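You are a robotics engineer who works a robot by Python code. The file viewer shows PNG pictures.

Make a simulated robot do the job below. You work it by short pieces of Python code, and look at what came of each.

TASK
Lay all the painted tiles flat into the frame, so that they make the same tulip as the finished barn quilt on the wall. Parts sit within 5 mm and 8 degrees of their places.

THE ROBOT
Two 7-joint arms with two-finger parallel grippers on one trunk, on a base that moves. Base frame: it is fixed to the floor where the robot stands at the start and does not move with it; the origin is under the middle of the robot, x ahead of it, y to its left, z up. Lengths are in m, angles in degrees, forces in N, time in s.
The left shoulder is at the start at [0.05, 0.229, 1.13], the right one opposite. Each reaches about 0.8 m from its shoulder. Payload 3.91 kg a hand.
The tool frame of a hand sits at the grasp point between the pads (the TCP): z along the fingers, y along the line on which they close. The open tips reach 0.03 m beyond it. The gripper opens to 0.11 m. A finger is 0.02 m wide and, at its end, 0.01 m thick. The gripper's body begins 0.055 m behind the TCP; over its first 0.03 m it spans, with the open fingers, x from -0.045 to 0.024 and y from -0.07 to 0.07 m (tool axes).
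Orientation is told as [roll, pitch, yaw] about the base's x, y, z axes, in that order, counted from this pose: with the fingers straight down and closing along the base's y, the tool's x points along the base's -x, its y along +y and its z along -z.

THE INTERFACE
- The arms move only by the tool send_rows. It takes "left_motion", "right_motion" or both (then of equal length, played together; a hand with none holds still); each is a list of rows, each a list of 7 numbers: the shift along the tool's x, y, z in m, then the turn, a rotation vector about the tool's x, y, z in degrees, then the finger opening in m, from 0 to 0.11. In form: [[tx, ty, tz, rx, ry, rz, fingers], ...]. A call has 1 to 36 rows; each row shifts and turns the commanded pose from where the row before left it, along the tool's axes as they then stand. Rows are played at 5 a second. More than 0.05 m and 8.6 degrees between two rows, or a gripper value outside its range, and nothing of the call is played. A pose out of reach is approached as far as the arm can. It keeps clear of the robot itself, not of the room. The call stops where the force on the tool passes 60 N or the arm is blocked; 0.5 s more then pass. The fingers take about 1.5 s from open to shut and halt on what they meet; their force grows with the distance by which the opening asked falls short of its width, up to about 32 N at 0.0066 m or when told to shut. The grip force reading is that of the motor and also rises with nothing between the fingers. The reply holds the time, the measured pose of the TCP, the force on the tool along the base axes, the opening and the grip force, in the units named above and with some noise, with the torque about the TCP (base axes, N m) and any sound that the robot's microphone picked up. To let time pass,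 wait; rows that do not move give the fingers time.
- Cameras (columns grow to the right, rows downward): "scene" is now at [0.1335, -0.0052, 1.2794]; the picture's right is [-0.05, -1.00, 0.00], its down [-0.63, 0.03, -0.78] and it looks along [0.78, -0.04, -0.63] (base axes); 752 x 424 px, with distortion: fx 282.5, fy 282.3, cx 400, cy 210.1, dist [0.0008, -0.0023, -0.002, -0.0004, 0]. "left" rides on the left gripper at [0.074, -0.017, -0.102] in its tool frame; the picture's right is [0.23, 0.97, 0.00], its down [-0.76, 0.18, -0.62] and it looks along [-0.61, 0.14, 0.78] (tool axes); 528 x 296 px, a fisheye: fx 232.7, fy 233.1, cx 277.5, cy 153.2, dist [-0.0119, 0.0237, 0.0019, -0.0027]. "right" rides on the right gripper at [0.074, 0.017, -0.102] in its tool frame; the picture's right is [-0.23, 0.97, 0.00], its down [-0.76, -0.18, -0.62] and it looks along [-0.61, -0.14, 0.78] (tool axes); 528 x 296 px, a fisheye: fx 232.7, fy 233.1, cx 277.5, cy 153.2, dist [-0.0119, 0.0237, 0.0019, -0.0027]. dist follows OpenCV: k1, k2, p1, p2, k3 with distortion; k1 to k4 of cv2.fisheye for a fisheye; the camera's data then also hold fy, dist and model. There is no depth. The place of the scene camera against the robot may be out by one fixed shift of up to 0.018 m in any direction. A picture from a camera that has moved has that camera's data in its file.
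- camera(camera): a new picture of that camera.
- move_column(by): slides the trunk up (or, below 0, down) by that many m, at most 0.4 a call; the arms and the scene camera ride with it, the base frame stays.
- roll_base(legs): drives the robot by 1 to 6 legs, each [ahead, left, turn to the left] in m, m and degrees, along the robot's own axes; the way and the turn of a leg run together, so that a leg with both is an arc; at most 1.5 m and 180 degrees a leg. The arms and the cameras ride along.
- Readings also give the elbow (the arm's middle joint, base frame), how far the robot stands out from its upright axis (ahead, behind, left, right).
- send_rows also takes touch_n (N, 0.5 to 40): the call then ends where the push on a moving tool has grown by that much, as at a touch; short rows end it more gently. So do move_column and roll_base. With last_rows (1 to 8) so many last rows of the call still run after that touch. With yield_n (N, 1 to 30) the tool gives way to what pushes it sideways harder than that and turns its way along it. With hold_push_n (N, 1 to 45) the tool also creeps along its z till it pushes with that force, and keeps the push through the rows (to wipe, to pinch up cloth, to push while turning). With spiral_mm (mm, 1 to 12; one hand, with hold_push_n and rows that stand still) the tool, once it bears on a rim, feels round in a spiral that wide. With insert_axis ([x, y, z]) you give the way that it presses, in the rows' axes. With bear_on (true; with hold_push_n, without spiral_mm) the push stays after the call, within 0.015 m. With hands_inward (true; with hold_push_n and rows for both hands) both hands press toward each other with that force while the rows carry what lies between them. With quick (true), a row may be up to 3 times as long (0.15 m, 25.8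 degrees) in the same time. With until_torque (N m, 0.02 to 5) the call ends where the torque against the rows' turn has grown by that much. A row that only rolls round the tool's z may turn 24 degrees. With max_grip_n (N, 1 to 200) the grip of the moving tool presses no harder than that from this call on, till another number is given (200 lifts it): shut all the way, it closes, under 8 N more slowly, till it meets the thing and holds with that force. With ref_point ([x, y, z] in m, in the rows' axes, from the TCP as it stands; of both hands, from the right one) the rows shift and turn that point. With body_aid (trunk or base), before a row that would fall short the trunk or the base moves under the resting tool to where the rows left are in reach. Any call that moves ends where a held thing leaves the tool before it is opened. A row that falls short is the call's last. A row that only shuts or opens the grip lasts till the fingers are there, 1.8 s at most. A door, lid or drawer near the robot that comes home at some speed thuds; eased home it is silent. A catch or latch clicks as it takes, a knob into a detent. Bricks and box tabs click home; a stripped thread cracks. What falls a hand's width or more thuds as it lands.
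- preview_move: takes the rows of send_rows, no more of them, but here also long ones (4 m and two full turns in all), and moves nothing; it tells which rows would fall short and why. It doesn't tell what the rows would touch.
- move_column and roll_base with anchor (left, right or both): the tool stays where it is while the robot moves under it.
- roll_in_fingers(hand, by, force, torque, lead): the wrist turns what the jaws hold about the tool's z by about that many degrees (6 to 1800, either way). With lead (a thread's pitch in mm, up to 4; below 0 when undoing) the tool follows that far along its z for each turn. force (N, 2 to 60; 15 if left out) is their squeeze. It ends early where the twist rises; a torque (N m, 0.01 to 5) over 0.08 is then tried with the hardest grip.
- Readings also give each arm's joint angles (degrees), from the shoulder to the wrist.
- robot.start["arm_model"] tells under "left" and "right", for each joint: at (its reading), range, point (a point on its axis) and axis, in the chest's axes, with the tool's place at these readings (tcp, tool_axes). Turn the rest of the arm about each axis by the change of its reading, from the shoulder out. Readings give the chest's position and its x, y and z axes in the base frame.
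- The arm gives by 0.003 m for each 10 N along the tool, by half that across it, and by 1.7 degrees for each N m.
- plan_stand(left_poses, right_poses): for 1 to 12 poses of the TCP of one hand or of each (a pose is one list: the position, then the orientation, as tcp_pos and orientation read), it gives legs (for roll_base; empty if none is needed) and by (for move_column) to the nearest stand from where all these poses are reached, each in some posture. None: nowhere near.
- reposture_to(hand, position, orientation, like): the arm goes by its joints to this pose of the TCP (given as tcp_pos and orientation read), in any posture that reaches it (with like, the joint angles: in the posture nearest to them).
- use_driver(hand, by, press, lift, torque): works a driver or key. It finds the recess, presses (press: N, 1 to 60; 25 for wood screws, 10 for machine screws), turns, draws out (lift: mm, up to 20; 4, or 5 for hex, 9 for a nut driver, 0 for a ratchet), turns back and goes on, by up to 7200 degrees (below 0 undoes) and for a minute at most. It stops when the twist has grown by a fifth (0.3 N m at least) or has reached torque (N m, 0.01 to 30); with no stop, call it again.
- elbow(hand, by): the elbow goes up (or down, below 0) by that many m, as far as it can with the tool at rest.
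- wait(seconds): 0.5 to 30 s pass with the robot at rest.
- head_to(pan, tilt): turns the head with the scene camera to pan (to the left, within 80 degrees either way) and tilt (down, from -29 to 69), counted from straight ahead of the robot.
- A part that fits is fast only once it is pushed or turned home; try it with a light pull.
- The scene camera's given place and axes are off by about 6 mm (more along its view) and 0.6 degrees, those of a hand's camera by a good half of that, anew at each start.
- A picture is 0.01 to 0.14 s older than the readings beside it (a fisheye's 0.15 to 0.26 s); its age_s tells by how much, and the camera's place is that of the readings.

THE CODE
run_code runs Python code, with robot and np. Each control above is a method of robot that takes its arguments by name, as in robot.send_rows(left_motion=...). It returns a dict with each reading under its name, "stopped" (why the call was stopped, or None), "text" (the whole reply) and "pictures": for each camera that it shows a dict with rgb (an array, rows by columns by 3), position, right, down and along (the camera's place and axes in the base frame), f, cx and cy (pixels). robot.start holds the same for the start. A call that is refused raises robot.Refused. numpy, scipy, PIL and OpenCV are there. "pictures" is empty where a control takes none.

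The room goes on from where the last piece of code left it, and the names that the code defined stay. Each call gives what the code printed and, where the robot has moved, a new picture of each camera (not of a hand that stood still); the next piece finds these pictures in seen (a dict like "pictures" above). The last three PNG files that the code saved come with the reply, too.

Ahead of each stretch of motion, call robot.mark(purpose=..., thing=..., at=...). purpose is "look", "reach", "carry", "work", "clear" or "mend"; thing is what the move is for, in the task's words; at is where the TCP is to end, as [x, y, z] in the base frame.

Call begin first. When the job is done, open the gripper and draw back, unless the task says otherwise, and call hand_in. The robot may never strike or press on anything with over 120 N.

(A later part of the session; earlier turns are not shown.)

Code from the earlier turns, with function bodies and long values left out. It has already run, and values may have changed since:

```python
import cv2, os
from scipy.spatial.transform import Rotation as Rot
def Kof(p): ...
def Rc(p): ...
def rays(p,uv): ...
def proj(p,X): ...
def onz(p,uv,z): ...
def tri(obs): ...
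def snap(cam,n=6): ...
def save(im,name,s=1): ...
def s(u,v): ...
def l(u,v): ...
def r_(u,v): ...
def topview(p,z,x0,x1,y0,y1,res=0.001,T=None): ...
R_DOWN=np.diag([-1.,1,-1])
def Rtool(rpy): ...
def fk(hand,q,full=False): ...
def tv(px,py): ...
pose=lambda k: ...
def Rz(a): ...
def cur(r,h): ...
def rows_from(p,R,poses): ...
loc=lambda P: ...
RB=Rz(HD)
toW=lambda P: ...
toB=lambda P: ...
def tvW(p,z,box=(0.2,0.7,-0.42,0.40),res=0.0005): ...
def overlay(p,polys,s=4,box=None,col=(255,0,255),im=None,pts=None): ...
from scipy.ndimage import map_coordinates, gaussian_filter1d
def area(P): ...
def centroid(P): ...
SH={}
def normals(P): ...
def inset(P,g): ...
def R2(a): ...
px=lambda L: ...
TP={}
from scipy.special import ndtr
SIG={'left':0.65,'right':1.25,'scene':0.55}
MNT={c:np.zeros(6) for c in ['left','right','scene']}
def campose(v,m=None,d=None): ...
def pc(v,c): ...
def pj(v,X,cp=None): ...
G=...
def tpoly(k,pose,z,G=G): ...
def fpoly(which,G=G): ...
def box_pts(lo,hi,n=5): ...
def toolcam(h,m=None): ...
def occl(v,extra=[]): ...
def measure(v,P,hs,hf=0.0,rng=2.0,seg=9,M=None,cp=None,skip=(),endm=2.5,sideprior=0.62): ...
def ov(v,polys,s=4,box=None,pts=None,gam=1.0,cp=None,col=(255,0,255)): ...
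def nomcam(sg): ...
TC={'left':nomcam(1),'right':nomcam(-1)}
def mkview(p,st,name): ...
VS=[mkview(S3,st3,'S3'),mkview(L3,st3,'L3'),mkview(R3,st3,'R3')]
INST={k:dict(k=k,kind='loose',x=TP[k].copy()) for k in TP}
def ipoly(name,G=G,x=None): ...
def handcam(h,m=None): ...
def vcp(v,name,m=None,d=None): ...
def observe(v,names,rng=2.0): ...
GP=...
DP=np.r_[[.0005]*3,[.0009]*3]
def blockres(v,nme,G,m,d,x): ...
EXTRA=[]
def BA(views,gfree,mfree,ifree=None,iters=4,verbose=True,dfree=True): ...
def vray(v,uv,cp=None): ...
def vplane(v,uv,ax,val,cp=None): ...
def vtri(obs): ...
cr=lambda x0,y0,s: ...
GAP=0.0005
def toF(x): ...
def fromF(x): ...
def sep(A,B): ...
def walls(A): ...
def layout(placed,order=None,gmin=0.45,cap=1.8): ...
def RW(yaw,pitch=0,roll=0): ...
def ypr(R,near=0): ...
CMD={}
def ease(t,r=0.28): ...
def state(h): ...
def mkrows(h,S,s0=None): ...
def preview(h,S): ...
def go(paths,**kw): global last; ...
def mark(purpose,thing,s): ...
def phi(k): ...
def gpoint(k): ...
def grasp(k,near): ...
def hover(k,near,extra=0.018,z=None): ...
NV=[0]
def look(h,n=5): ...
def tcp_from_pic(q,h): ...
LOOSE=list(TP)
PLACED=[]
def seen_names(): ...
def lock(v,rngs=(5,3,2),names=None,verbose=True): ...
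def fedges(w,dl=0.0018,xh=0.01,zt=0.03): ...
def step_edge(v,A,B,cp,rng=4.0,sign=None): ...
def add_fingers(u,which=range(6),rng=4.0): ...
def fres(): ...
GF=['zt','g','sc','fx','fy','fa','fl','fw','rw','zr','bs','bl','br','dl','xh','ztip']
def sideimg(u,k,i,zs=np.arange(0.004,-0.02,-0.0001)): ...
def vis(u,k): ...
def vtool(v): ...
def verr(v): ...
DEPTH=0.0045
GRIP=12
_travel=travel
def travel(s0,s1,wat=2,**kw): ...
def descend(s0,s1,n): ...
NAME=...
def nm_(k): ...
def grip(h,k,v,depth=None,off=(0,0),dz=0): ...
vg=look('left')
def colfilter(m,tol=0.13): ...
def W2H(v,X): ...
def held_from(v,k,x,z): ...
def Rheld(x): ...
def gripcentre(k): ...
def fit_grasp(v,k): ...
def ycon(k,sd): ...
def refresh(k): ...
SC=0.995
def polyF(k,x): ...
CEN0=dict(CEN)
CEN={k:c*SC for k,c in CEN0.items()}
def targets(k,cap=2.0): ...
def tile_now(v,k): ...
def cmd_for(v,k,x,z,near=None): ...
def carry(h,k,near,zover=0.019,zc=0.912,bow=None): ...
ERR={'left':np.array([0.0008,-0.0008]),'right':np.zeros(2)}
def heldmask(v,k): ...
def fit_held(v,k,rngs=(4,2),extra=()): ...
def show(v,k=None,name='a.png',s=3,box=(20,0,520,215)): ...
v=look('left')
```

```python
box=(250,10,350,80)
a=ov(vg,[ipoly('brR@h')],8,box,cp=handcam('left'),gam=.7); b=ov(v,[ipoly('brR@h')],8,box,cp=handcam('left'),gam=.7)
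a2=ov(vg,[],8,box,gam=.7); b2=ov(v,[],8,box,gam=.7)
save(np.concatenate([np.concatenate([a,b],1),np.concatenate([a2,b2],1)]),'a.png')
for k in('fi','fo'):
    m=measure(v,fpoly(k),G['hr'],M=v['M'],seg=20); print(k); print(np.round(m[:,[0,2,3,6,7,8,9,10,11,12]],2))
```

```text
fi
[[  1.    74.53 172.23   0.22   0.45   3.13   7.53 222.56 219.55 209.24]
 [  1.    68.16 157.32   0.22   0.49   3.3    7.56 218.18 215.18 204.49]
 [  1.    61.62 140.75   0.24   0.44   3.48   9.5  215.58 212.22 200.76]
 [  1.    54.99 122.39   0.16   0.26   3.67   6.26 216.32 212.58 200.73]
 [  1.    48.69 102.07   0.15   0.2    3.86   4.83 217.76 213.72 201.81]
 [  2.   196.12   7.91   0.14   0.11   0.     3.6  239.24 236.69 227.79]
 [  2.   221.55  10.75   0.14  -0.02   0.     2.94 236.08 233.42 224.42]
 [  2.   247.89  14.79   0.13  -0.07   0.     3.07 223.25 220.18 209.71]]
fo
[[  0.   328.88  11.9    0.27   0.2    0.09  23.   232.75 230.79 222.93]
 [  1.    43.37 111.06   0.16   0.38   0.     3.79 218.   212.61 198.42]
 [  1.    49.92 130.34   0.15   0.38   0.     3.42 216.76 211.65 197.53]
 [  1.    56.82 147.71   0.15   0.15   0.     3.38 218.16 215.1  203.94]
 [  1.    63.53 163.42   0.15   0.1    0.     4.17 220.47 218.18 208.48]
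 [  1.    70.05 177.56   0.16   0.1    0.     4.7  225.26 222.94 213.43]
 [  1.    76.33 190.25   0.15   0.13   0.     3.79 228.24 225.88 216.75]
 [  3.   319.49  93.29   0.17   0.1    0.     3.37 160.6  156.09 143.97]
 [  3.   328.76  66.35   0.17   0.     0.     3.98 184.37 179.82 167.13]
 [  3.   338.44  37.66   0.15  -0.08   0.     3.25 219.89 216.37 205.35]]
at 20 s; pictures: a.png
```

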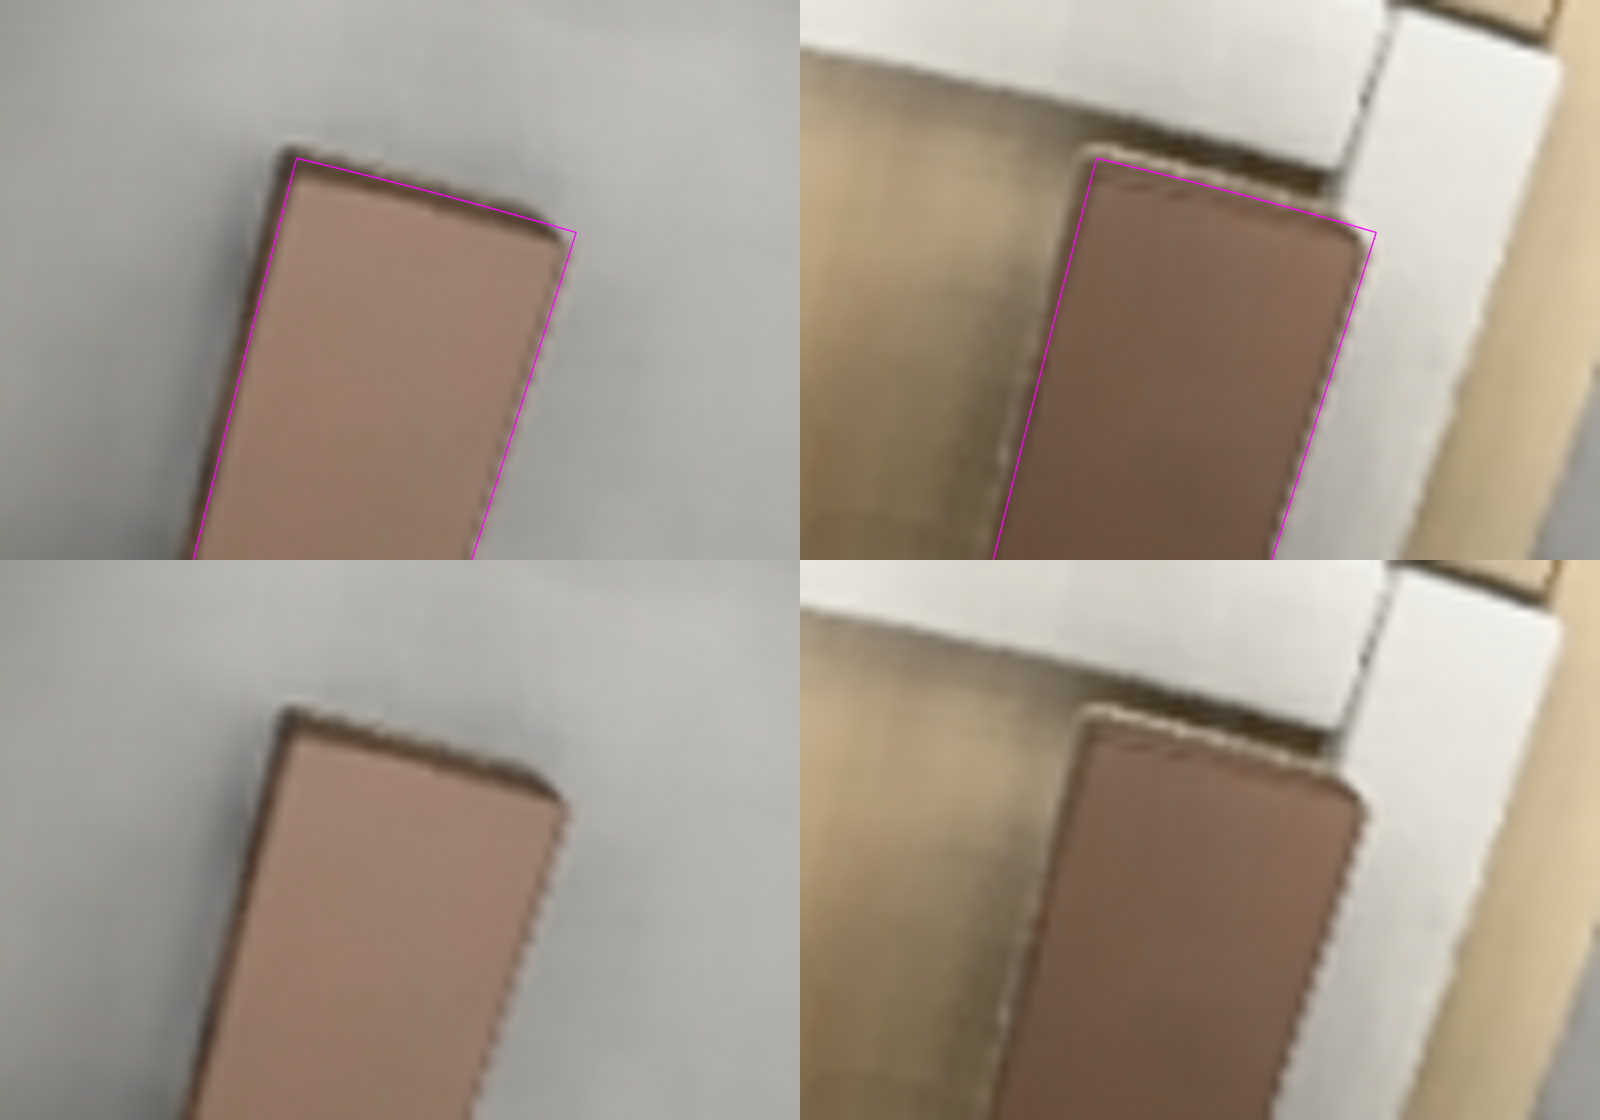

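```python
u=VS[3]
def score(hp,hf,fi,sg):
    G['fi']=fi; SIG['left']=sg; ms=[]
    for u in VS[3:5]:
        for k in ['petR','skyL','lgL','midL','brL']: ms.append(measure(u,ipoly(k),hp,hf,M=u['M'],seg=11,rng=1.0))
    m=np.concatenate(ms); a=m[(m[:,8]>1)&(m[:,8]<4*sg+1)]; b=m[m[:,8]==0]; c=m[m[:,8]>=4*sg+1]
    return len(a),np.round([a[:,9].mean(),a[:,7].mean(),b[:,9].mean(),b[:,7].mean(),c[:,9].mean(),c[:,7].mean()],2)
for sg in (.4,.5,.65,.8): print(sg,score(.009,.007,.0017,sg))
def depthprof(u,k,i):
    P=ipoly(k); A,B=P[i],P[(i+1)%len(P)]; zs=np.arange(0.004,-0.022,-0.0001); X=np.linspace(A+.2*(B-A),A+.8*(B-A),60)[None]+zs[:,None,None]*np.array([0,0,1.])
    U=pj(u,X.reshape(-1,3)).astype(np.float32).reshape(len(zs),60,2); pr=cv2.remap(u['rgb'],U[...,0],U[...,1],cv2.INTER_CUBIC).mean(1)
    g=np.linalg.norm(gaussian_filter1d(pr,3,axis=0,order=1),axis=1); pk=[j for j in range(1,len(g)-1) if g[j]>g[j-1] and g[j]>g[j+1] and g[j]>.8]
    c=campose(u)[0]-(A+B)/2; print(u['name'],k,i,'ratio',round(c[:2]@normals(P[:,:2])[i]/c[2],2),[(round(-zs[j]*1e3,1),round(float(g[j]),1)) for j in pk])
for u in VS[3:5]:
    for k in ['petR','lgL','midL','brL']: depthprof(u,k,vis(u,k))
depthprof(v,'dgL',vis(v,'dgL')); depthprof(v,'skyL',vis(v,'skyL')); depthprof(v,'fi',1); depthprof(VS[4],'fo',2); depthprof(VS[3],'fo',2)
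```

```text
0.4 (5, array([4.79, 0.17, 3.95, 0.03, 3.71, 0.03]))
0.5 (5, array([4.12, 0.19, 3.58, 0.04, 3.44, 0.04]))
0.65 (4, array([3.94, 0.25, 3.13, 0.05, 3.68, 0.05]))
0.8 (3, array([4.43, 0.22, 2.88, 0.06, 4.21, 0.07]))
Lv3 petR 4 ratio 0.66 [(np.float64(-0.0), 4.5), (np.float64(8.5), 2.4), (np.float64(10.8), 1.4)]
Lv3 lgL 2 ratio 0.89 [(np.float64(-2.6), 0.8), (np.float64(-0.0), 7.4), (np.float64(9.1), 1.8), (np.float64(11.4), 1.5), (np.float64(14.3), 4.1)]
Lv3 midL 1 ratio 1.36 [(np.float64(-0.0), 2.7), (np.float64(7.0), 1.2), (np.float64(8.9), 4.3), (np.float64(11.2), 1.7), (np.float64(14.4), 1.7)]
Lv3 brL 2 ratio 0.59 [(np.float64(-0.0), 2.5), (np.float64(9.5), 1.1), (np.float64(14.2), 2.7)]
Lv4 petR 4 ratio 0.83 [(np.float64(-1.9), 0.8), (np.float64(-0.0), 5.8), (np.float64(9.0), 3.8), (np.float64(10.7), 2.0), (np.float64(14.8), 1.1)]
Lv4 lgL 2 ratio 1.08 [(np.float64(-2.1), 0.9), (np.float64(-0.0), 8.9), (np.float64(9.1), 2.4), (np.float64(11.1), 1.8), (np.float64(14.4), 5.1)]
Lv4 midL 1 ratio 1.67 [(np.float64(-0.0), 3.5), (np.float64(7.3), 1.6), (np.float64(9.0), 5.8), (np.float64(10.8), 2.3), (np.float64(12.6), 0.9), (np.float64(14.5), 2.4)]
Lv4 brL 2 ratio 0.7 [(np.float64(-0.1), 4.2), (np.float64(9.4), 1.6), (np.float64(14.4), 3.8)]
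Lv5 dgL 1 ratio 1.88 [(np.float64(0.1), 2.5), (np.float64(9.4), 5.5), (np.float64(11.6), 2.2), (np.float64(14.8), 3.3), (np.float64(17.9), 1.2)]
Lv5 skyL 0 ratio 2.87 [(np.float64(0.1), 4.8), (np.float64(8.0), 2.0), (np.float64(11.7), 1.4), (np.float64(14.7), 3.0)]
Lv5 fi 1 ratio 1.41 [(np.float64(-1.9), 0.9), (np.float64(0.2), 10.0), (np.float64(4.3), 1.4), (np.float64(6.5), 4.1), (np.float64(9.3), 1.3)]
Lv4 fo 2 ratio 0.19 [(np.float64(0.8), 1.8)]
Lv3 fo 2 ratio 0.15 [(np.float64(-0.5), 1.2), (np.float64(1.1), 1.2), (np.float64(2.2), 1.3)]
at 20 s; pictures: none, as the robot has not moved
```

```python
G.update(hp=0.009,hf=0.0059,fi=0.0004,hr=0.006,zq=0.8457); GP['zq']=(0.8457,0.002); SIG['left']=0.6
def colfilter(m,tol=0.13):
    if len(m)<2: return m
    c=np.abs(m[:,10:13])+4; b=np.linalg.norm(c,axis=1); u=c/b[:,None]; md=np.median(u,0); mb=np.median(b)
    return m[(np.linalg.norm(u-md,axis=1)<tol)&(b>mb/2.3)&(b<mb*1.8)&(m[:,6]<0.8)&(m[:,9]<16)]
def xcon(k,sd=0.00015):
    n=k+'@g'; v=INST[k+'@h']['vg']; a=np.radians(v['cmd'][3]); ex=np.array([np.cos(a),np.sin(a)]); g=gpoint(k)[0]
    def f():
        x=INST[n]['x']; y=INST[k]['x']; return np.array([(x[:2]+R2(x[2])@g-y[:2]-R2(y[2])@g)@ex/sd])
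    EXTRA.append(([('i',n),('i',k)],f))
xcon('brR')
for u,names in zip(VS,[list(TP)]*4+[LOOSE+['brR@g'],LOOSE]): u['names']=names+['fi','fo']
def reobs(views):
    for u in views: observe(u,u['names'])
for rep in range(2):
    reobs(VS); sd=BA(VS,GF,['left','right','scene'],verbose=rep==1)
refresh('brR'); print(gripcentre('brR')*1e3,(INST['brR@g']['x']-INST['brR']['x'])*[1e3,1e3,1]); 
for u in VS[3:]: print(np.round(verr(u)*[1e3,1e3,1e3,1,1,1],2))
def report(v,k):
    T,Rw=tile_now(v,k); f=toF(np.r_[T[:2],T[3]])
    print('tile off nominal mm',np.round((f[:2]-CEN[k])*1e3,2),'deg',round((f[2]+45)%90-45,2),'over seat',round((T[2]-G['zq'])*1e3,1),'tilt',np.round(np.degrees(Rw[:2,2]),2),'pose err',np.round(verr(v)*[1e3,1e3,1e3,1,1,1],2))
report(v,'brR')
save(np.concatenate([ov(vg,[ipoly('brR@h')],8,box,cp=handcam('left'),gam=.7),ov(v,[ipoly('brR@h')],8,box,cp=handcam('left'),gam=.7)],1),'a.png')
```

```text
{'S3': (266, 0.08), 'L3': (115, 0.1), 'R3': (90, 0.16), 'Lv3': (107, 0.1), 'Lv4': (97, 0.08), 'Lv5': (24, 0.26)}
{'zt': (0.8354, 0.0009), 'g': (0.0005, 0.0001), 'sc': (0.9951, 0.0024), 'fx': (0.387, 0.0004), 'fy': (0.0068, 0.0004), 'fa': (0.2881, 0.0804), 'fl': (0.2303, 0.0004), 'fw': (0.2203, 0.0003), 'rw': (0.0135, 0.0001), 'zr': (0.8364, 0.0009), 'bs': (0.0549, 0.0326), 'bl': (0.0648, 0.0424), 'br': (0.1198, 0.0487), 'dl': (0.0016, 0.0003), 'xh': (0.0098, 0.0001), 'ztip': (0.03, 0.0004)}
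left [-1.1738 -1.1754  4.226 ] [-0.1904  0.0215 -0.1329] sd [0.2 0.3 0.8]
right [ 2.9835  0.1437 -0.6094] [-0.0734  0.0438 -0.2346] sd [0.3 0.4 0.9]
scene [ -9.0027  -0.0763 -13.9959] [ 0.4278 -0.0848 -0.4045] sd [0.8 0.9 0.9]
[ -0.8549  -0.0696 -25.6481] [-0.8641 -0.0671  0.1156]
[ 1.62 -1.34 -0.24  0.05 -0.09  0.15]
[ 0.72 -0.83  0.03  0.21 -0.08  0.17]
[ 0.08 -0.42 -0.01  0.12 -0.03 -0.06]
tile off nominal mm [-0.25  1.13] deg -0.12 over seat 10.8 tilt [-0.24  0.05] pose err [ 0.08 -0.42 -0.01  0.12 -0.03 -0.06]
at 20 s; pictures: a.png
```

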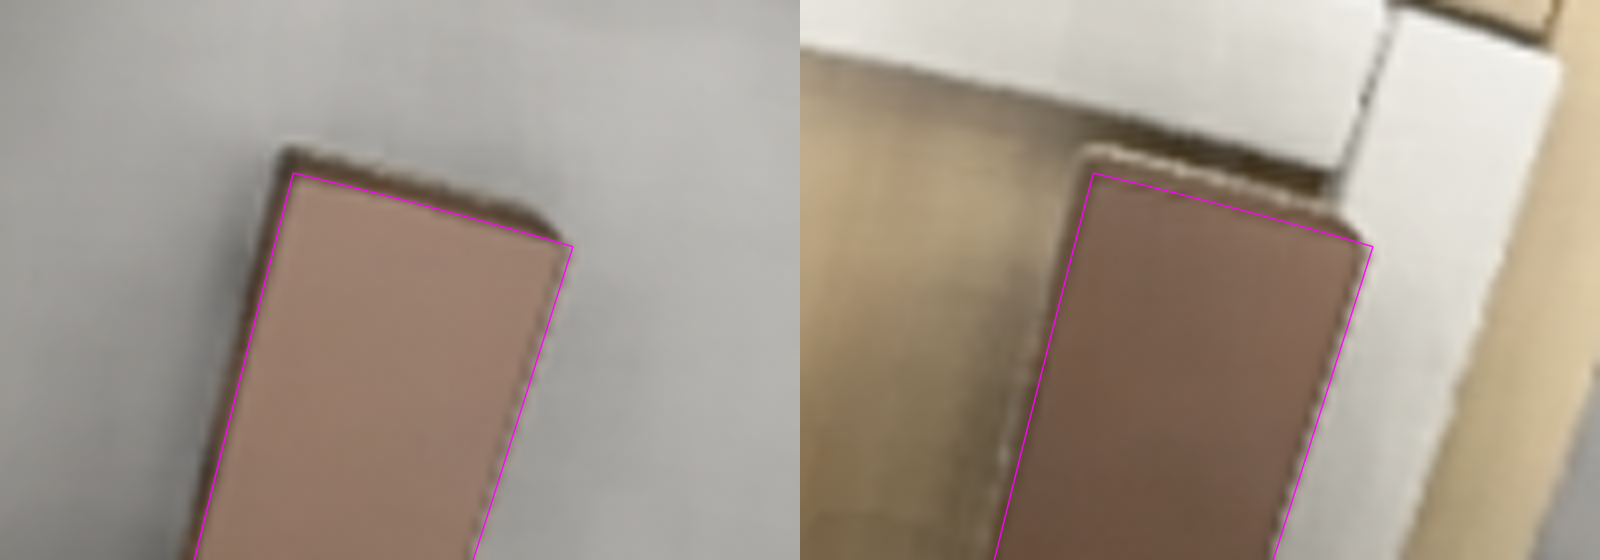

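```python
FL,FW=G['fl']+0.0002,G['fw']+0.0002
G.update(fbs=0,fbl=0,fbr=0); GP.update(fbs=(0,.3),fbl=(0,.3),fbr=(0,.3)); GF+=['fbs','fbl','fbr']
def blockres(v,nme,G,m,d,x):
    o=v['obs'][nme]; P=ipoly(nme,G,x); i=o[:,0].astype(int); A=P[i]; B=P[(i+1)%len(P)]
    U=pj(v,A+o[:,1:2]*(B-A),vcp(v,nme,m,d))
    return (((U-o[:,2:4])*o[:,4:6]).sum(1)+G[('fb' if nme in('fi','fo') else 'b')+v['cam'][0]])/o[:,6]
sd=BA(VS,GF,['left','right','scene']); refresh('brR'); report(v,'brR')
xi,xf=targets('brR'); s0=state('left'); s1=cmd_for(v,'brR',xi,G['zq']+0.0015); print((s1-s0)*[1e3,1e3,1e3,1,1,1,1])
S=descend(s0,s1,5)
for i in range(7): s=S[-1].copy(); s[2]-=0.0005; S.append(s)
mark('carry',nm_('brR'),cmd_for(v,'brR',xf,G['zq']))
r=go({'left':S},touch_n=2.5)
v=look('left'); v['M']=occl(v,[heldmask(v,'brR')]); lock(v,(4,2)); report(v,'brR'); v['held']=np.zeros((0,16)); show(v,'brR')
```

```text
{'S3': (266, 0.08), 'L3': (115, 0.1), 'R3': (90, 0.15), 'Lv3': (107, 0.09), 'Lv4': (97, 0.07), 'Lv5': (24, 0.16)}
{'zt': (0.8356, 0.0009), 'g': (0.0005, 0.0001), 'sc': (0.9952, 0.0024), 'fx': (0.387, 0.0004), 'fy': (0.0067, 0.0004), 'fa': (0.2806, 0.0805), 'fl': (0.2306, 0.0004), 'fw': (0.2206, 0.0003), 'rw': (0.0132, 0.0002), 'zr': (0.8366, 0.0009), 'bs': (0.0546, 0.0326), 'bl': (0.0652, 0.0424), 'br': (0.1183, 0.0487), 'dl': (0.0017, 0.0003), 'xh': (0.0098, 0.0001), 'ztip': (0.03, 0.0004), 'fbs': (0.1275, 0.0634), 'fbl': (0.1629, 0.0693), 'fbr': (0.1505, 0.1076)}
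left [-1.1444 -1.1905  4.0795] [-0.2044  0.0114 -0.1334] sd [0.2 0.3 0.8]
right [ 3.0211  0.1246 -0.7591] [-0.0881  0.0324 -0.2342] sd [0.3 0.4 0.9]
scene [ -8.9762  -0.114  -14.098 ] [ 0.4364 -0.0811 -0.4029] sd [0.8 0.9 0.9]
tile off nominal mm [-0.19  1.08] deg -0.11 over seat 10.9 tilt [-0.24  0.05] pose err [ 0.11 -0.45 -0.09  0.12 -0.03 -0.06]
target brR [-0.43 -0.84  0.68  0.71  2.  ] least room later 1.33
[ 0.8769 -0.3627 -9.3816  0.1111  0.      0.      0.    ]
left n 12 cmd [ 0.2832 -0.0464  0.8693 90.2395  0.      0.      0.    ] 
   err mm [-0.3 -0.3  1.7] deg [-0.04 -0.1  -0.  ] F [ 0.2 -0.7 -0.2] w 0.0187 grip 10.0 
   q [89.0, 5.4, -101.9, 113.7, -95.8, 79.5, 19.2] elbow [0.36 0.24 1.12] chest z 1.1275
stopped: stopped in row 12 (left hand): the force on the tool changed by as much as was asked; the commanded pose now lies on the row's line, as far along as the tool got ["left joints allow a turn about the tool's z of: [190.0, -150.0]", "stopped in row 12 (left hand): the force on the tool changed by as much as was asked; the commanded pose now lies on the row's line, as far along as the tool got"]
{'Lv6': (27, 0.1)}
{}
Lv6 d [ 0.9  0.6 -0.2] [-0.03 -0.01  0.01] {'skyL': 5, 'fi': 14, 'fo': 7, 'petR': 1}
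tile off nominal mm [1.33 1.73] deg -0.17 over seat -1.2 tilt [-0.2   0.03] pose err [ 1.07  0.89 -0.95 -0.01  0.04 -0.02]
at 23 s; pictures: scene, left, a.png
```

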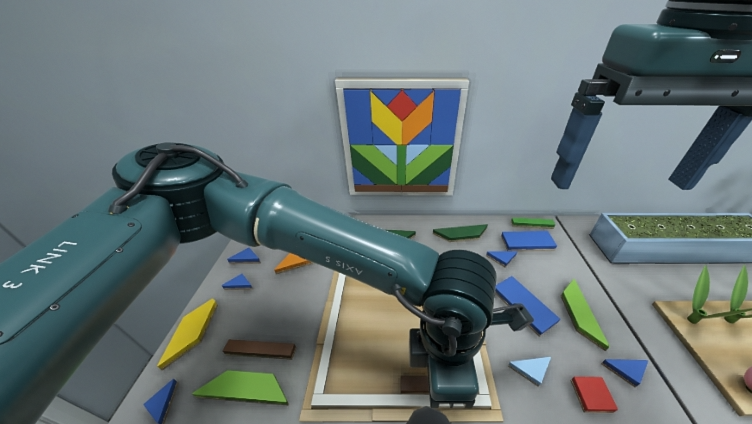

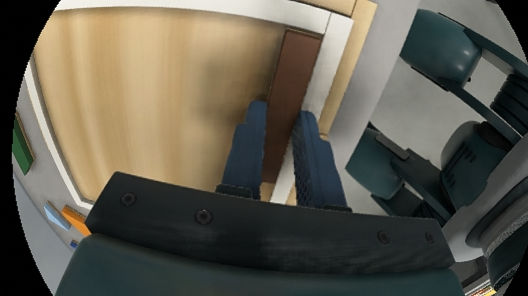

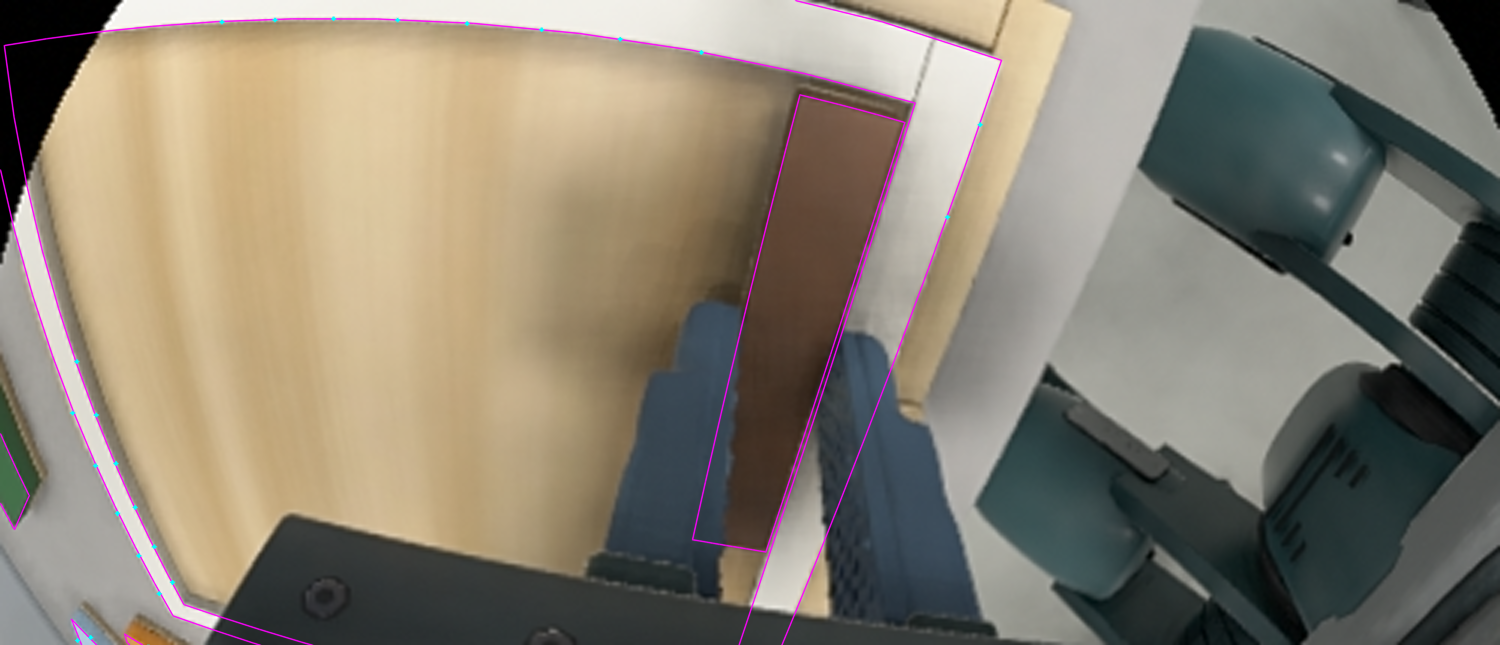

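```python
CMD['left']['p'][:2]=S[-1][:2]; CMD['left']['a']=S[-1][3:6].copy(); CMD['left']['p'][2]=vtool(v)[0][2]; v['cmd']=state('left')
v['names']=LOOSE+['fi','fo']; VS.append(v)
G['zq']=0.8447; GP['zq']=(0.8447,0.001)
s0=state('left'); s1=cmd_for(v,'brR',xf,G['zq']+0.0005); print((s1-s0)*[1e3,1e3,1e3,1,1,1,1])
r=go({'left':[(s0+s1)/2,s1,s1]})
v=look('left'); v['M']=occl(v,[heldmask(v,'brR')]); lock(v,(4,2)); report(v,'brR'); v['held']=np.zeros((0,16)); show(v,'brR')
for u in VS[3:]+[v]:
    tc=u['praw']-u['Rraw']@TC['left'][1].T@TC['left'][0]
    print(u['name'],'vision',np.round(verr(u)[:3]*1e3,1),'tcp read',np.round((u['t0']-u['cmd'][:3])*1e3,1),'cam read',np.round((tc-u['cmd'][:3])*1e3,1))
```

```text
[-1.7465 -2.5785  0.6694  0.1722  0.      0.      0.    ]
left n 3 cmd [ 0.2815 -0.049   0.8707 90.4117  0.      0.      0.    ] 
   err mm [ 0.8 -0.4  0.2] deg [-0.11 -0.1  -0.1 ] F [ 0.4  0.6 -0.6] w 0.0187 grip 9.6 
   q [89.0, 4.7, -101.8, 113.5, -95.8, 79.7, 19.7] elbow [0.36 0.24 1.12] chest z 1.1275
stopped: None ["left joints allow a turn about the tool's z of: [190.0, -150.0]"]
{'Lv7': (27, 0.14)}
{}
Lv7 d [ 0.8  2.1 -0.3] [-0.05  0.01 -0.08] {'skyL': 5, 'fi': 14, 'fo': 7, 'petR': 1}
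tile off nominal mm [0.23 0.34] deg -0.17 over seat -0.1 tilt [-0.23  0.05] pose err [ 1.41  1.75 -0.57 -0.22 -0.03 -0.06]
Lv3 vision [ 1.6 -1.3 -0.2] tcp read [ 3.1 -1.2  1. ] cam read [ 1.3 -1.2 -0.9]
Lv4 vision [ 0.7 -0.8  0.1] tcp read [ 1.2 -0.8  0.1] cam read [-0.6 -0.4  0. ]
Lv5 vision [ 0.1 -0.5 -0.1] tcp read [ 0.4 -0.1  0. ] cam read [ 0.2 -0.6 -0.4]
Lv6 vision [0.8 0.6 0. ] tcp read [-0.3 -0.3  0.9] cam read [ 0.1  0.5 -0.5]
Lv7 vision [ 1.4  1.8 -0.6] tcp read [ 0.8 -0.4  0.2] cam read [ 0.3 -0.2 -0.6]
at 24 s; pictures: scene, left, a.png
```

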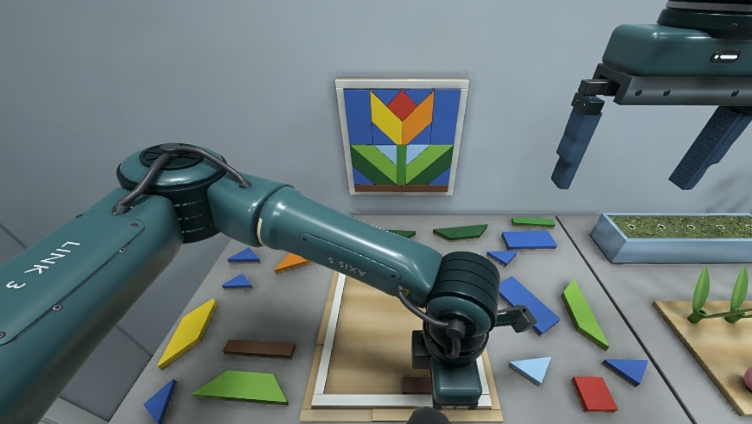

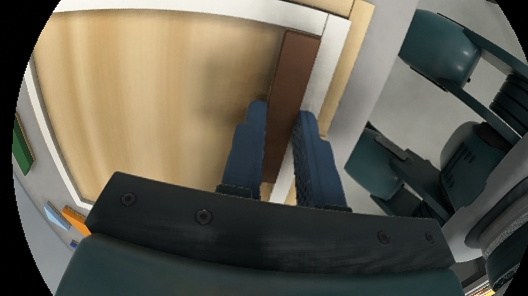

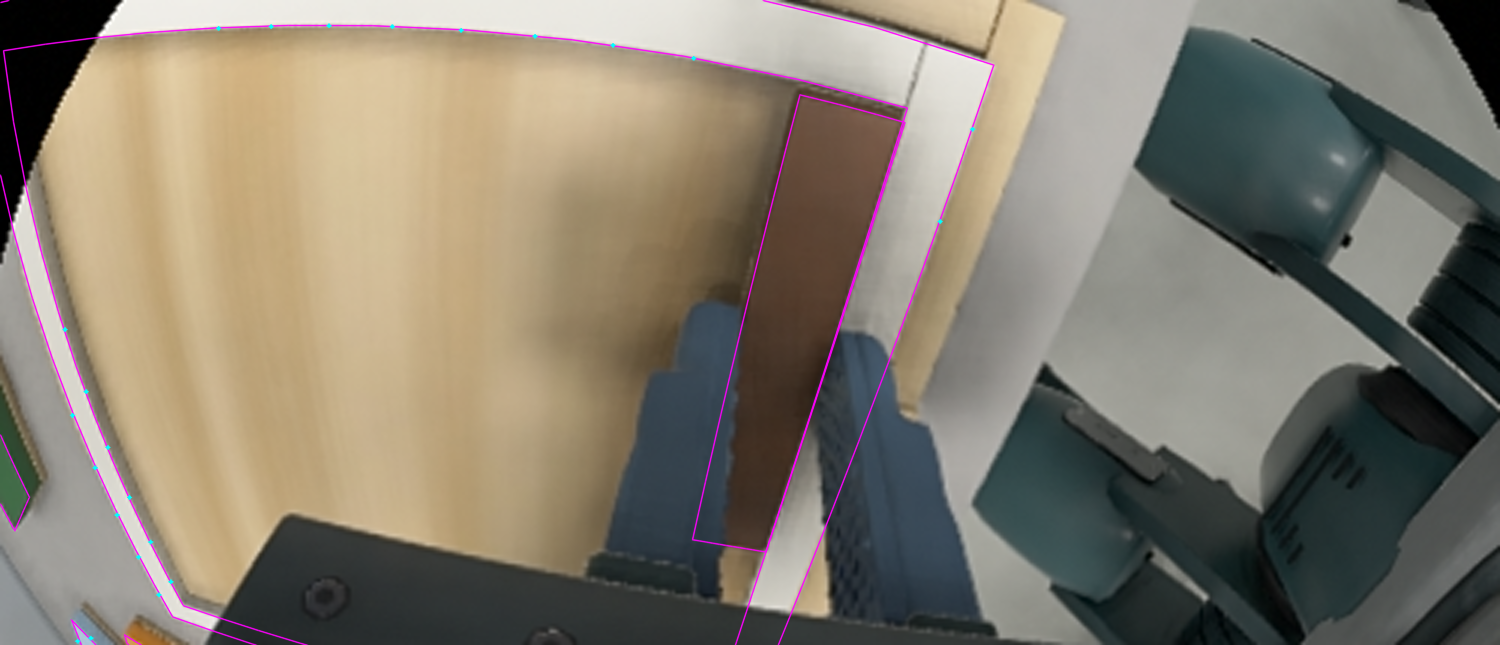

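```python
vs=look('scene'); 
def framecheck(vs,names=None):
    global G
    G0=dict(G); vs['dp']=DP*4
    for rng in(3,2): observe(vs,names or LOOSE,rng); BA([vs],[],[],ifree=[],verbose=False)
    observe(vs,['fi','fo']); BA([vs],['fx','fy','fa'],[],ifree=[],verbose=False,dfree=False)
    print('frame shift',[round((G[k]-G0[k])*s,2) for k,s in(('fx',1e3),('fy',1e3),('fa',1))],{k:len(o) for k,o in vs['obs'].items()}); G.update(G0)
framecheck(vs)
last=robot.wait(seconds=0.5)
v2=look('left'); v2['M']=occl(v2,[heldmask(v2,'brR')]); lock(v2,(4,2)); report(v2,'brR'); print(last['left_mean force'],last['left_tcp_pos'],r['left_tcp_pos'])
```

```text
frame shift [-0.04, -0.26, 0.04] {'corL': 6, 'midL': 1, 'topL': 6, 'topR': 10, 'skyL': 5, 'petL': 18, 'petR': 5, 'brL': 16, 'lgL': 21, 'dgL': 5, 'dgR': 10, 'stem': 8, 'rectR': 11, 'midR': 6, 'rectL': 14, 'lgR': 16, 'skyR': 10, 'corR': 10, 'red': 11, 'fi': 12, 'fo': 13}
{'Lv9': (27, 0.15)}
{}
Lv9 d [0.1 1.  0. ] [-0.02  0.03 -0.06] {'skyL': 5, 'fi': 14, 'fo': 7, 'petR': 1}
tile off nominal mm [-0.69 -0.67] deg -0.15 over seat 0.2 tilt [-0.15  0.06] pose err [ 0.53  0.75 -0.34 -0.2  -0.03  0.03]
[0.09, 0.23, 0.0] [0.6299, -0.3201, 0.8708] [0.63, -0.3201, 0.8709]
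at 24 s; pictures: scene
```

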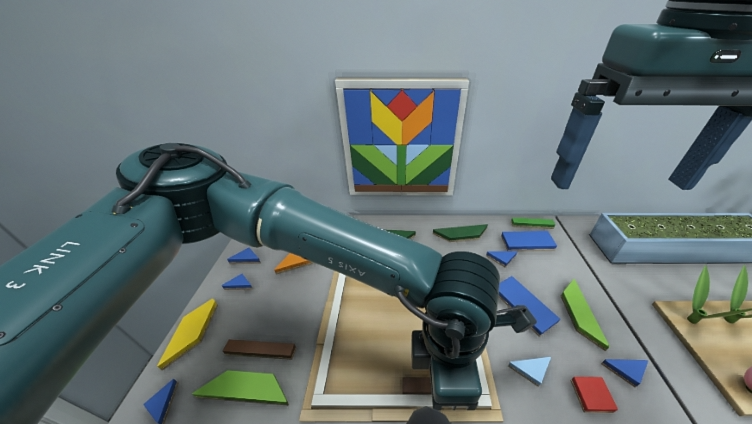

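```python
v2['names']=LOOSE+['fi','fo']; VS.append(v2)
_travel2=travel
def travel(s0,s1,**kw):
    S=_travel2(s0,s1,**kw); return (S+[S[-1].copy()])[:36]
def setplaced(v,k,x=None):
    if x is None: T,_=tile_now(v,k); x=np.r_[T[:2],T[3]]
    x=np.array(x,float); per=90 if k=='red' else 180 if k[:2] in('br','re','st') else 360; x[2]=(x[2]+per/2)%per-per/2
    INST[k+'@p']=dict(k=k,kind='placed',x=x.copy(),prior=(x.copy(),np.array([.0007,.0007,.7]))); PLACED.append(k)
def release_to(h,k,nxt,near,pre=(),zc=0.902,s1=None,bow=None,other=None):
    s0=pre[-1].copy() if len(pre) else state(h)
    if s1 is None: s1=hover(nxt,near); s1[:2]-=ERR[h]
    wo=gpoint(k)[1]+0.008; o=s0.copy(); o[6]=min(.11,s1[6] if wo<s1[6]<wo+0.02 else wo)
    S=travel(o,s1,zc=zc,bow=bow,wat=4); t=preview(h,list(pre)+[o]+S) if len(pre)+len(S)<36 else 'every row is in reach'; print(len(S),t); assert t=='every row is in reach'
    mark('clear',nm_(k),o); go({h:list(pre)+[o]})
    if other is not None: return S
    mark('reach',nm_(nxt),np.r_[s1[:2],0.861]); return go({h:S})
def fit_hover(h,k):
    v=look(h); lock(v,(4,2)); v['names']=seen_names(); VS.append(v); x0=INST[k]['x'].copy()
    BA(VS,[],[],ifree=[k],verbose=False,iters=2) if len(VS)<0 else BA([v]+[u for u in VS[:-1] if k in u['obs'] and u['cam']!='scene'][-3:],[],[],ifree=[k],verbose=False,iters=2,dfree=False)
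    print('tile update',np.round((INST[k]['x']-x0)*[1e3,1e3,1],2),'pose err',np.round(verr(v)*[1e3,1e3,1e3,1,1,1],2)); return v
setplaced(v2,'brR')
r=release_to('left','brR','brL',90)
v=fit_hover('left','brL'); show(v)
```

```text
16 every row is in reach
left n 1 cmd [ 0.2815 -0.049   0.8707 90.4117  0.      0.      0.037 ] 
   err mm [ 0.7 -0.3  0.1] deg [-0.11 -0.1   0.  ] F [ 0.3 -0.2 -0.6] w 0.0366 grip 0.1 
   q [88.9, 4.8, -101.8, 113.6, -95.8, 79.6, 19.7] elbow [0.36 0.24 1.12] chest z 1.1275
stopped: None ["left joints allow a turn about the tool's z of: [190.0, -150.0]"]
left n 16 cmd [ 0.3361  0.2337  0.885  86.9294  0.      0.      0.037 ] 
   err mm [-0.   0.8  1.2] deg [-0.23  0.1  -0.3 ] F [-0.4  0.1 -0.1] w 0.0366 grip 0.1 
   q [93.4, 64.2, -105.1, 131.0, -97.0, 79.8, -25.9] elbow [0.2  0.5  1.13] chest z 1.1272
stopped: None ["left joints allow a turn about the tool's z of: [140.0, -190.0]"]
{'Lv10': (70, 0.15)}
{}
Lv10 d [ 0.6 -0.6 -1. ] [0.02 0.16 0.06] {'corL': 3, 'midL': 8, 'topL': 2, 'petR': 14, 'brL': 26, 'lgL': 17}
tile update [-0.02 -0.03 -0.01] pose err [ 0.09  0.38 -0.01 -0.08  0.05 -0.09]
at 28 s; pictures: scene, left, a.png
```

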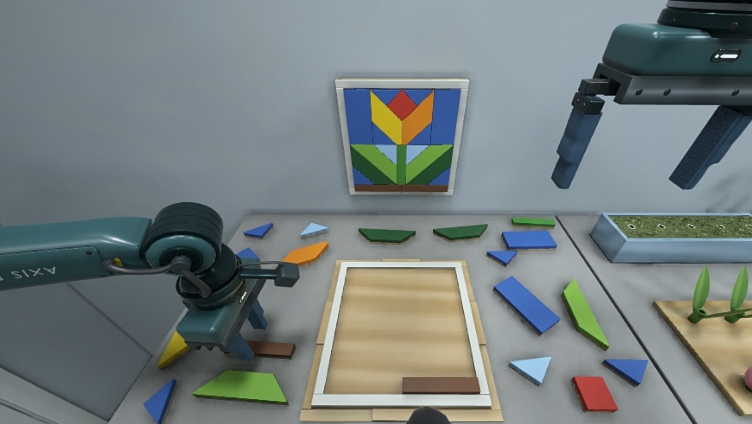

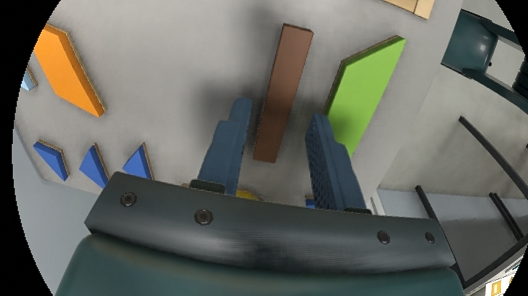

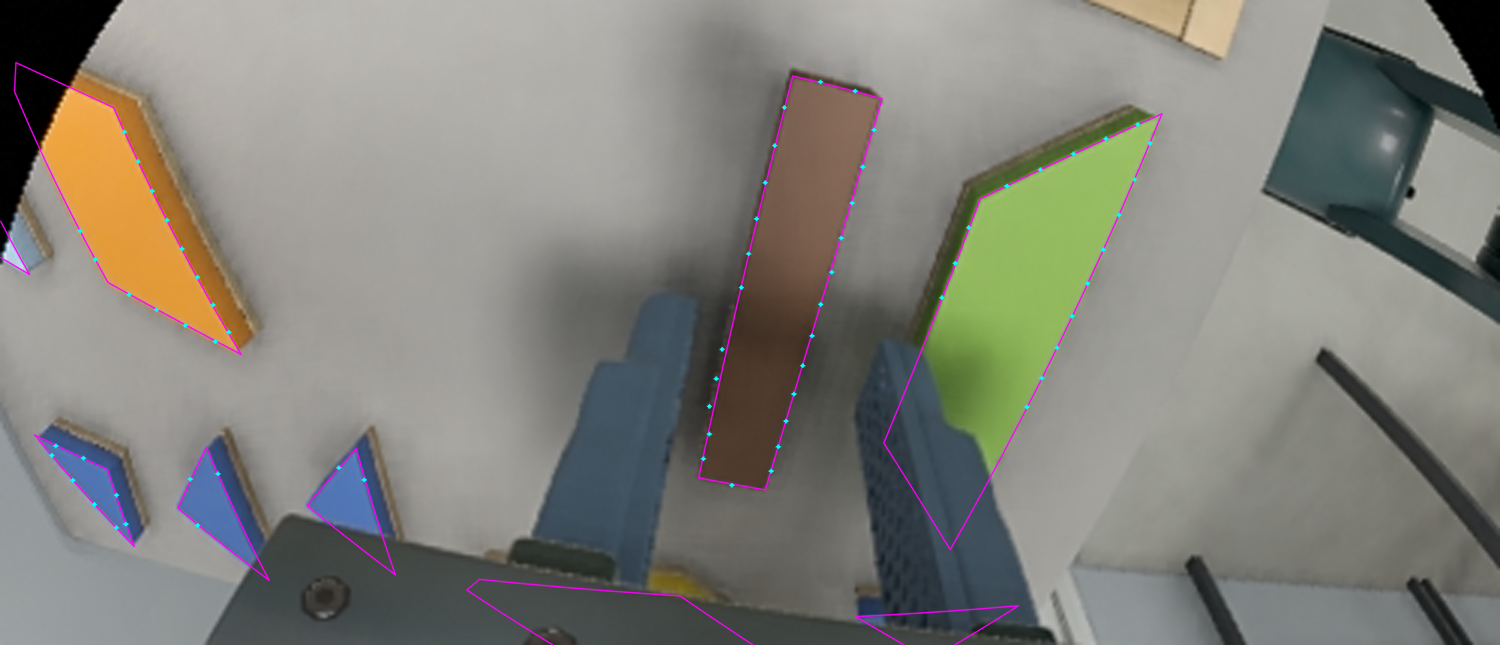

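```python
def raydist(X,n,polys):
    best=9
    for Q in polys:
        N=normals(Q); num=((Q-X)*N).sum(1); den=N@n; t0,t1=-0.002,9
        for a,b in zip(num,den):
            if abs(b)<1e-9:
                if a<0: t1=-9
            elif b<0: t0=max(t0,a/b)
            else: t1=min(t1,a/b)
        if t0<=t1 and t1>0: best=min(best,t0)
    return best
def measure(v,P,hs,hf=0.0,rng=2.0,seg=9,M=None,cp=None,skip=(),endm=2.5,sideprior=0.6,nb=None):
    sg=SIG[v['cam']]; out=[]; cp=campose(v) if cp is None else cp; N=normals(P[:,:2]); im=v['rgb']
    ds=np.arange(-rng,rng+.01,0.1)
    for i in range(len(P)):
        if i in skip: continue
        A,B=P[i],P[(i+1)%len(P)]
        if (((np.array([A,B])-cp[0])@cp[1])[:,2]<-0.02).all(): continue
        uv=pj(v,np.linspace(A,B,9),cp); Lp=np.linalg.norm(np.diff(uv,axis=0),axis=1).sum(); e=endm+1.5*sg
        if Lp<2*e+3 or Lp>1500: continue
        ns=max(1,int(round((Lp-2*e)/seg))); bd=np.linspace(e/Lp,1-e/Lp,ns+1); n3=np.r_[N[i],0]
        for a,b in zip(bd[:-1],bd[1:]):
            ss=np.linspace(a,b,9); X=A+ss[:,None]*(B-A); U=pj(v,X,cp)
            if U[4,0]<0 or U[4,1]<0 or U[4,0]>im.shape[1] or U[4,1]>im.shape[0]: continue
            tg=U[-1]-U[0]; tg/=np.linalg.norm(tg); n=np.array([tg[1],-tg[0]])
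            q=pj(v,[X[4]+n3*.001,X[4]-[0,0,hs],X[4]-[0,0,hs+hf]-n3*G['fi']],cp)-U[4]
            if q[0]@n<0: n=-n
            w=max(0,q[1]@n); w2=max(0,q[2]@n-w) if hf else 0; sp=sideprior; ex=0.15; pm=q[0]@n
            if nb is not None:
                gs=[raydist(X[j,:2],N[i],nb) for j in(0,4,8)]
                if max(gs)<0.004: w=max(np.mean(gs),.0003)*1e3*pm; w2=0; sp=0.35; ex=0.25
                elif min(gs)*1e3*pm<w+w2+4: continue
                elif np.any(np.abs(toF(np.r_[X[4,:2]+N[i]*.004,0])[:2])>[FL/2,FW/2]): w2=0
            thin=w<4*sg+1; hi=(w+w2+2*sg+1.2) if thin else min(w-sg,3*sg+1.5); lo=-(2*sg+1.5)
            ts=np.arange(lo-rng*.7,hi+(rng*.7 if thin else 0)+.01,0.5); Q=U[:,None,:]+ts[None,:,None]*n
            if Q[...,0].min()<1 or Q[...,1].min()<1 or Q[...,0].max()>im.shape[1]-2 or Q[...,1].max()>im.shape[0]-2: continue
            if M is not None and M[np.round(Q[...,1]).astype(int),np.round(Q[...,0]).astype(int)].any(): continue
            pr=cv2.remap(im,Q[...,0].astype(np.float32),Q[...,1].astype(np.float32),cv2.INTER_CUBIC).mean(0)
            T=ts[None,:]-ds[:,None]; c0=ndtr(T/sg); c1=ndtr((T-w)/sg); c2=ndtr((T-w-w2)/sg)
            Am=np.stack([1-c0,c0-c1,c1-c2,c2],-1)
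            Pr=np.array([[-sp*.5,.5,0,0] if ex<.2 else [-sp*.1,.2,0,-sp*.1],[0,0,.2,-.16],[-.01,0,0,.01]])
            Am=np.concatenate([Am,np.broadcast_to(Pr,(len(ds),3,4))],1); y=np.r_[pr,np.zeros((3,3))]
            C=np.linalg.solve(Am.transpose(0,2,1)@Am+1e-9*np.eye(4),Am.transpose(0,2,1)@y)
            E=((Am@C-y)**2).sum((1,2)); j=E.argmin()
            if j==0 or j==len(ds)-1: continue
            cu=(E[j-1]+E[j+1]-2*E[j]); d=ds[j]+0.05*(E[j-1]-E[j+1])/cu; rms=np.sqrt(E[j]/y.size)
            sd=np.sqrt((rms**2+4)*2*6/(cu/0.01)+0.12**2+((ex+.07)**2 if (0.2<w and thin) or ex>.2 else 0))
            out.append([i,ss[4],*(U[4]+d*n),*n,sd,d,w,rms,*C[j,0],*C[j,3]])
    return np.array(out).reshape(-1,16)
def armhulls(st,skip=None):
    out=[]; cube=box_pts([-1,-1,-1],[1,1,1],3); cube=cube/np.maximum(1,np.linalg.norm(cube,axis=1))[:,None]
    for h in('left','right'):
        if h==skip: continue
        t,R=cur(st,h); t=toW(t); R=RB.T@R; w=st[h+'_width']/2; el=toW(st[h+'_elbow']); wr=t-R[:,2]*.19
        for lo,hi in [([-.015,-w-.02,-.06],[.015,w+.02,.035]),([-.048,-.062,-.115],[.028,.062,-.05]),([0,-.04,-.135],[.1,.04,-.085])]: out.append(box_pts(lo,hi,2)@R.T+t)
        out.append(np.r_[cube*.05+wr,cube*.045+t-R[:,2]*.12]); out.append(np.r_[cube*.05+wr,cube*.07+el])
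    return out
def mask_add(v,M,hulls):
    M=M.copy(); cp=campose(v)
    for P in hulls:
        c=(P-cp[0])@cp[1]; c=c[c[:,2]>0.03]
        if len(c)>=3: cv2.fillConvexPoly(M,cv2.convexHull(np.clip(np.round(pc(v,c)),-3000,3000).astype(np.int32)),1)
    return M
def dense(P): return np.concatenate([np.linspace(P[i],P[(i+1)%len(P)],5) for i in range(len(P))])
def observe(v,names,rng=2.0):
    pl=[n for n in names if n.endswith('@p')] if 'pl' not in v else v['pl']; PP={n:ipoly(n) for n in pl}
    M2=mask_add(v,v['M'],[dense(np.r_[P,P-[0,0,.012]]) for P in PP.values()]) if pl else v['M']
    for nme in names:
        if nme in('fi','fo'): m=measure(v,fpoly(nme),G['hr'],M=M2,seg=20,rng=rng)
        elif nme.endswith('@p'): m=measure(v,PP[nme],G['hp'],G['hf'],M=v['M'],rng=rng,seg=9 if v['cam']=='scene' else 13,nb=[P[:,:2] for n,P in PP.items() if n!=nme])
        else: m=measure(v,ipoly(nme),G['hp'],G['hf'],M=v['M'] if '@' in nme else M2,rng=rng,cp=vcp(v,nme),seg=9 if v['cam']=='scene' else 11)
        m=colfilter(m)
        if len(m): v['obs'][nme]=m
        else: v['obs'].pop(nme,None)
def look(h,n=5):
    NV[0]+=1; p=snap(h,n); v=mkview(p,last,h[0].upper()+'v%d'%NV[0]); v['pl']=[k+'@p' for k in PLACED]; v['names']=seen_names()
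    if h!='scene': v['cmd']=state(h)
    else: v['M']=mask_add(v,v['M'],armhulls(last)); v['M'][404:,405:455]=1
    return v
def scene_check(keep=True):
    vs=look('scene'); lock(vs,(3,2),verbose=False); ps=[k+'@p' for k in PLACED]
    if keep: VS.append(vs)
    out={}
    for n in ps:
        if n in vs['obs'] and len(vs['obs'][n])>=4:
            r=blockres(vs,n,G,MNT['scene'],vs['d'],INST[n]['x'])*vs['obs'][n][:,6]; out[n]=(len(r),round(float(np.sqrt((r**2).mean())),2))
    print('scene residuals px',out); return vs
def placed_report(ks=None):
    for k in ks or PLACED:
        f=toF(INST[k+'@p']['x']); print('  ',k,'off mm',np.round((f[:2]-CEN[k])*1e3,2),'deg',round(f[2],2))
vs=scene_check(); sd=BA(VS,GF+['zq'],['left','right','scene'],iters=2); placed_report()
ERR['left']=np.array([0.0004,0.0])
def grip(h,k,v,depth=None,off=(0,0),dz=0):
    s0=state(h); e=verr(v); p,y,w=grasp(k,s0[3]); s1=s0.copy()
    s1[:2]=p+off-e[:2]; s1[2]=G['zt']+0.03-(depth or DEPTH)-e[2]+dz; s1[3]=y-e[3]
    print('step',np.round((s1-s0)[:3]*1e3,1),round(s1[3]-s0[3],2),'width',round(w,4))
    assert np.abs(s1-s0)[:2].max()<0.012
    S=descend(s0,s1,5); c=s1.copy(); c[6]=0; mark('reach',nm_(k),s1)
    r=go({h:S+[c,c]},max_grip_n=GRIP)
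    vg=look(h); fit_grasp(vg,k); vg['names']=seen_names()+[k+'@g']; xcon(k)
    if len(SH[k])>3: ycon(k,0.0003)
    BA([vg],[],[],ifree=[k+'@g'],verbose=False,iters=2,dfree=False); refresh(k); print('grip centre',np.round(gripcentre(k)*1e3,2))
    save(ov(vg,[ipoly(j) for j in vg['names']],3,(20,0,520,215),pts=np.concatenate(list(vg['obs'].values()))[:,2:4],gam=.8),'g.png')
    return r
r=grip('left','brL',v)
```

```text
scene residuals px {'brR@p': (18, 0.11)}
{'R3': (90, 0.15), 'Lv3': (107, 0.1), 'Lv4': (97, 0.07), 'Lv5': (24, 0.11), 'Lv6': (27, 0.07), 'Lv9': (27, 0.09), 'Lv10': (70, 0.14), 'Sv11': (111, 0.08)}
{'zt': (0.8353, 0.0007), 'g': (0.0005, 0.0), 'sc': (0.996, 0.0021), 'fx': (0.3869, 0.0003), 'fy': (0.0067, 0.0003), 'fa': (0.3156, 0.0675), 'fl': (0.2309, 0.0004), 'fw': (0.2209, 0.0003), 'rw': (0.0131, 0.0002), 'zr': (0.8364, 0.0007), 'bs': (0.0538, 0.0299), 'bl': (0.0696, 0.0375), 'br': (0.1131, 0.0472), 'dl': (0.0016, 0.0002), 'xh': (0.0098, 0.0001), 'ztip': (0.03, 0.0004), 'fbs': (0.1509, 0.0595), 'fbl': (0.2322, 0.0555), 'fbr': (0.1735, 0.1063), 'zq': (0.845, 0.0008)}
left [-1.2717 -1.1819  4.3232] [-0.1721  0.0484 -0.1274] sd [0.2 0.3 0.7]
right [ 2.9937  0.1029 -0.638 ] [-0.0836  0.0382 -0.2381] sd [0.3 0.4 0.7]
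scene [ -9.0956   0.062  -14.361 ] [ 0.4418 -0.085  -0.4177] sd [0.7 0.8 0.7]
   brR off mm [-0.91 -0.69] deg -0.05
step [  0.8  -1.1 -24.2] 0.09 width 0.019
left n 7 cmd [ 0.3369  0.2326  0.8608 87.0193  0.      0.      0.    ] 
   err mm [ 1.1 -0.5  0.7] deg [-0.22  0.1  -0.3 ] F [-0.1 -0.4  0.7] w 0.019 grip 9.6 
   q [90.9, 62.6, -107.9, 129.4, -100.9, 76.4, -25.1] elbow [0.21 0.49 1.12] chest z 1.1281
stopped: None ["left joints allow a turn about the tool's z of: [140.0, -200.0]"]
{'Lv12': (40, 0.1)}
{}
Lv12 d [ 0.4 -0.9 -0.1] [ 0.1   0.06 -0.01] {'corL': 3, 'midL': 5, 'petR': 11, 'lgL': 21}
shift by grip [ 1.34  0.06 -0.2 ] edges [7 3 4] rms 0.16
grip centre mm [  1.43   0.01 -25.89] angle -0.2 tilt [ 0.18 -0.01] pose err [ 1.02 -0.92  0.35 -0.14  0.01 -0.18]
grip centre [  1.38   0.01 -25.89]
at 32 s; pictures: scene, left, g.png
```

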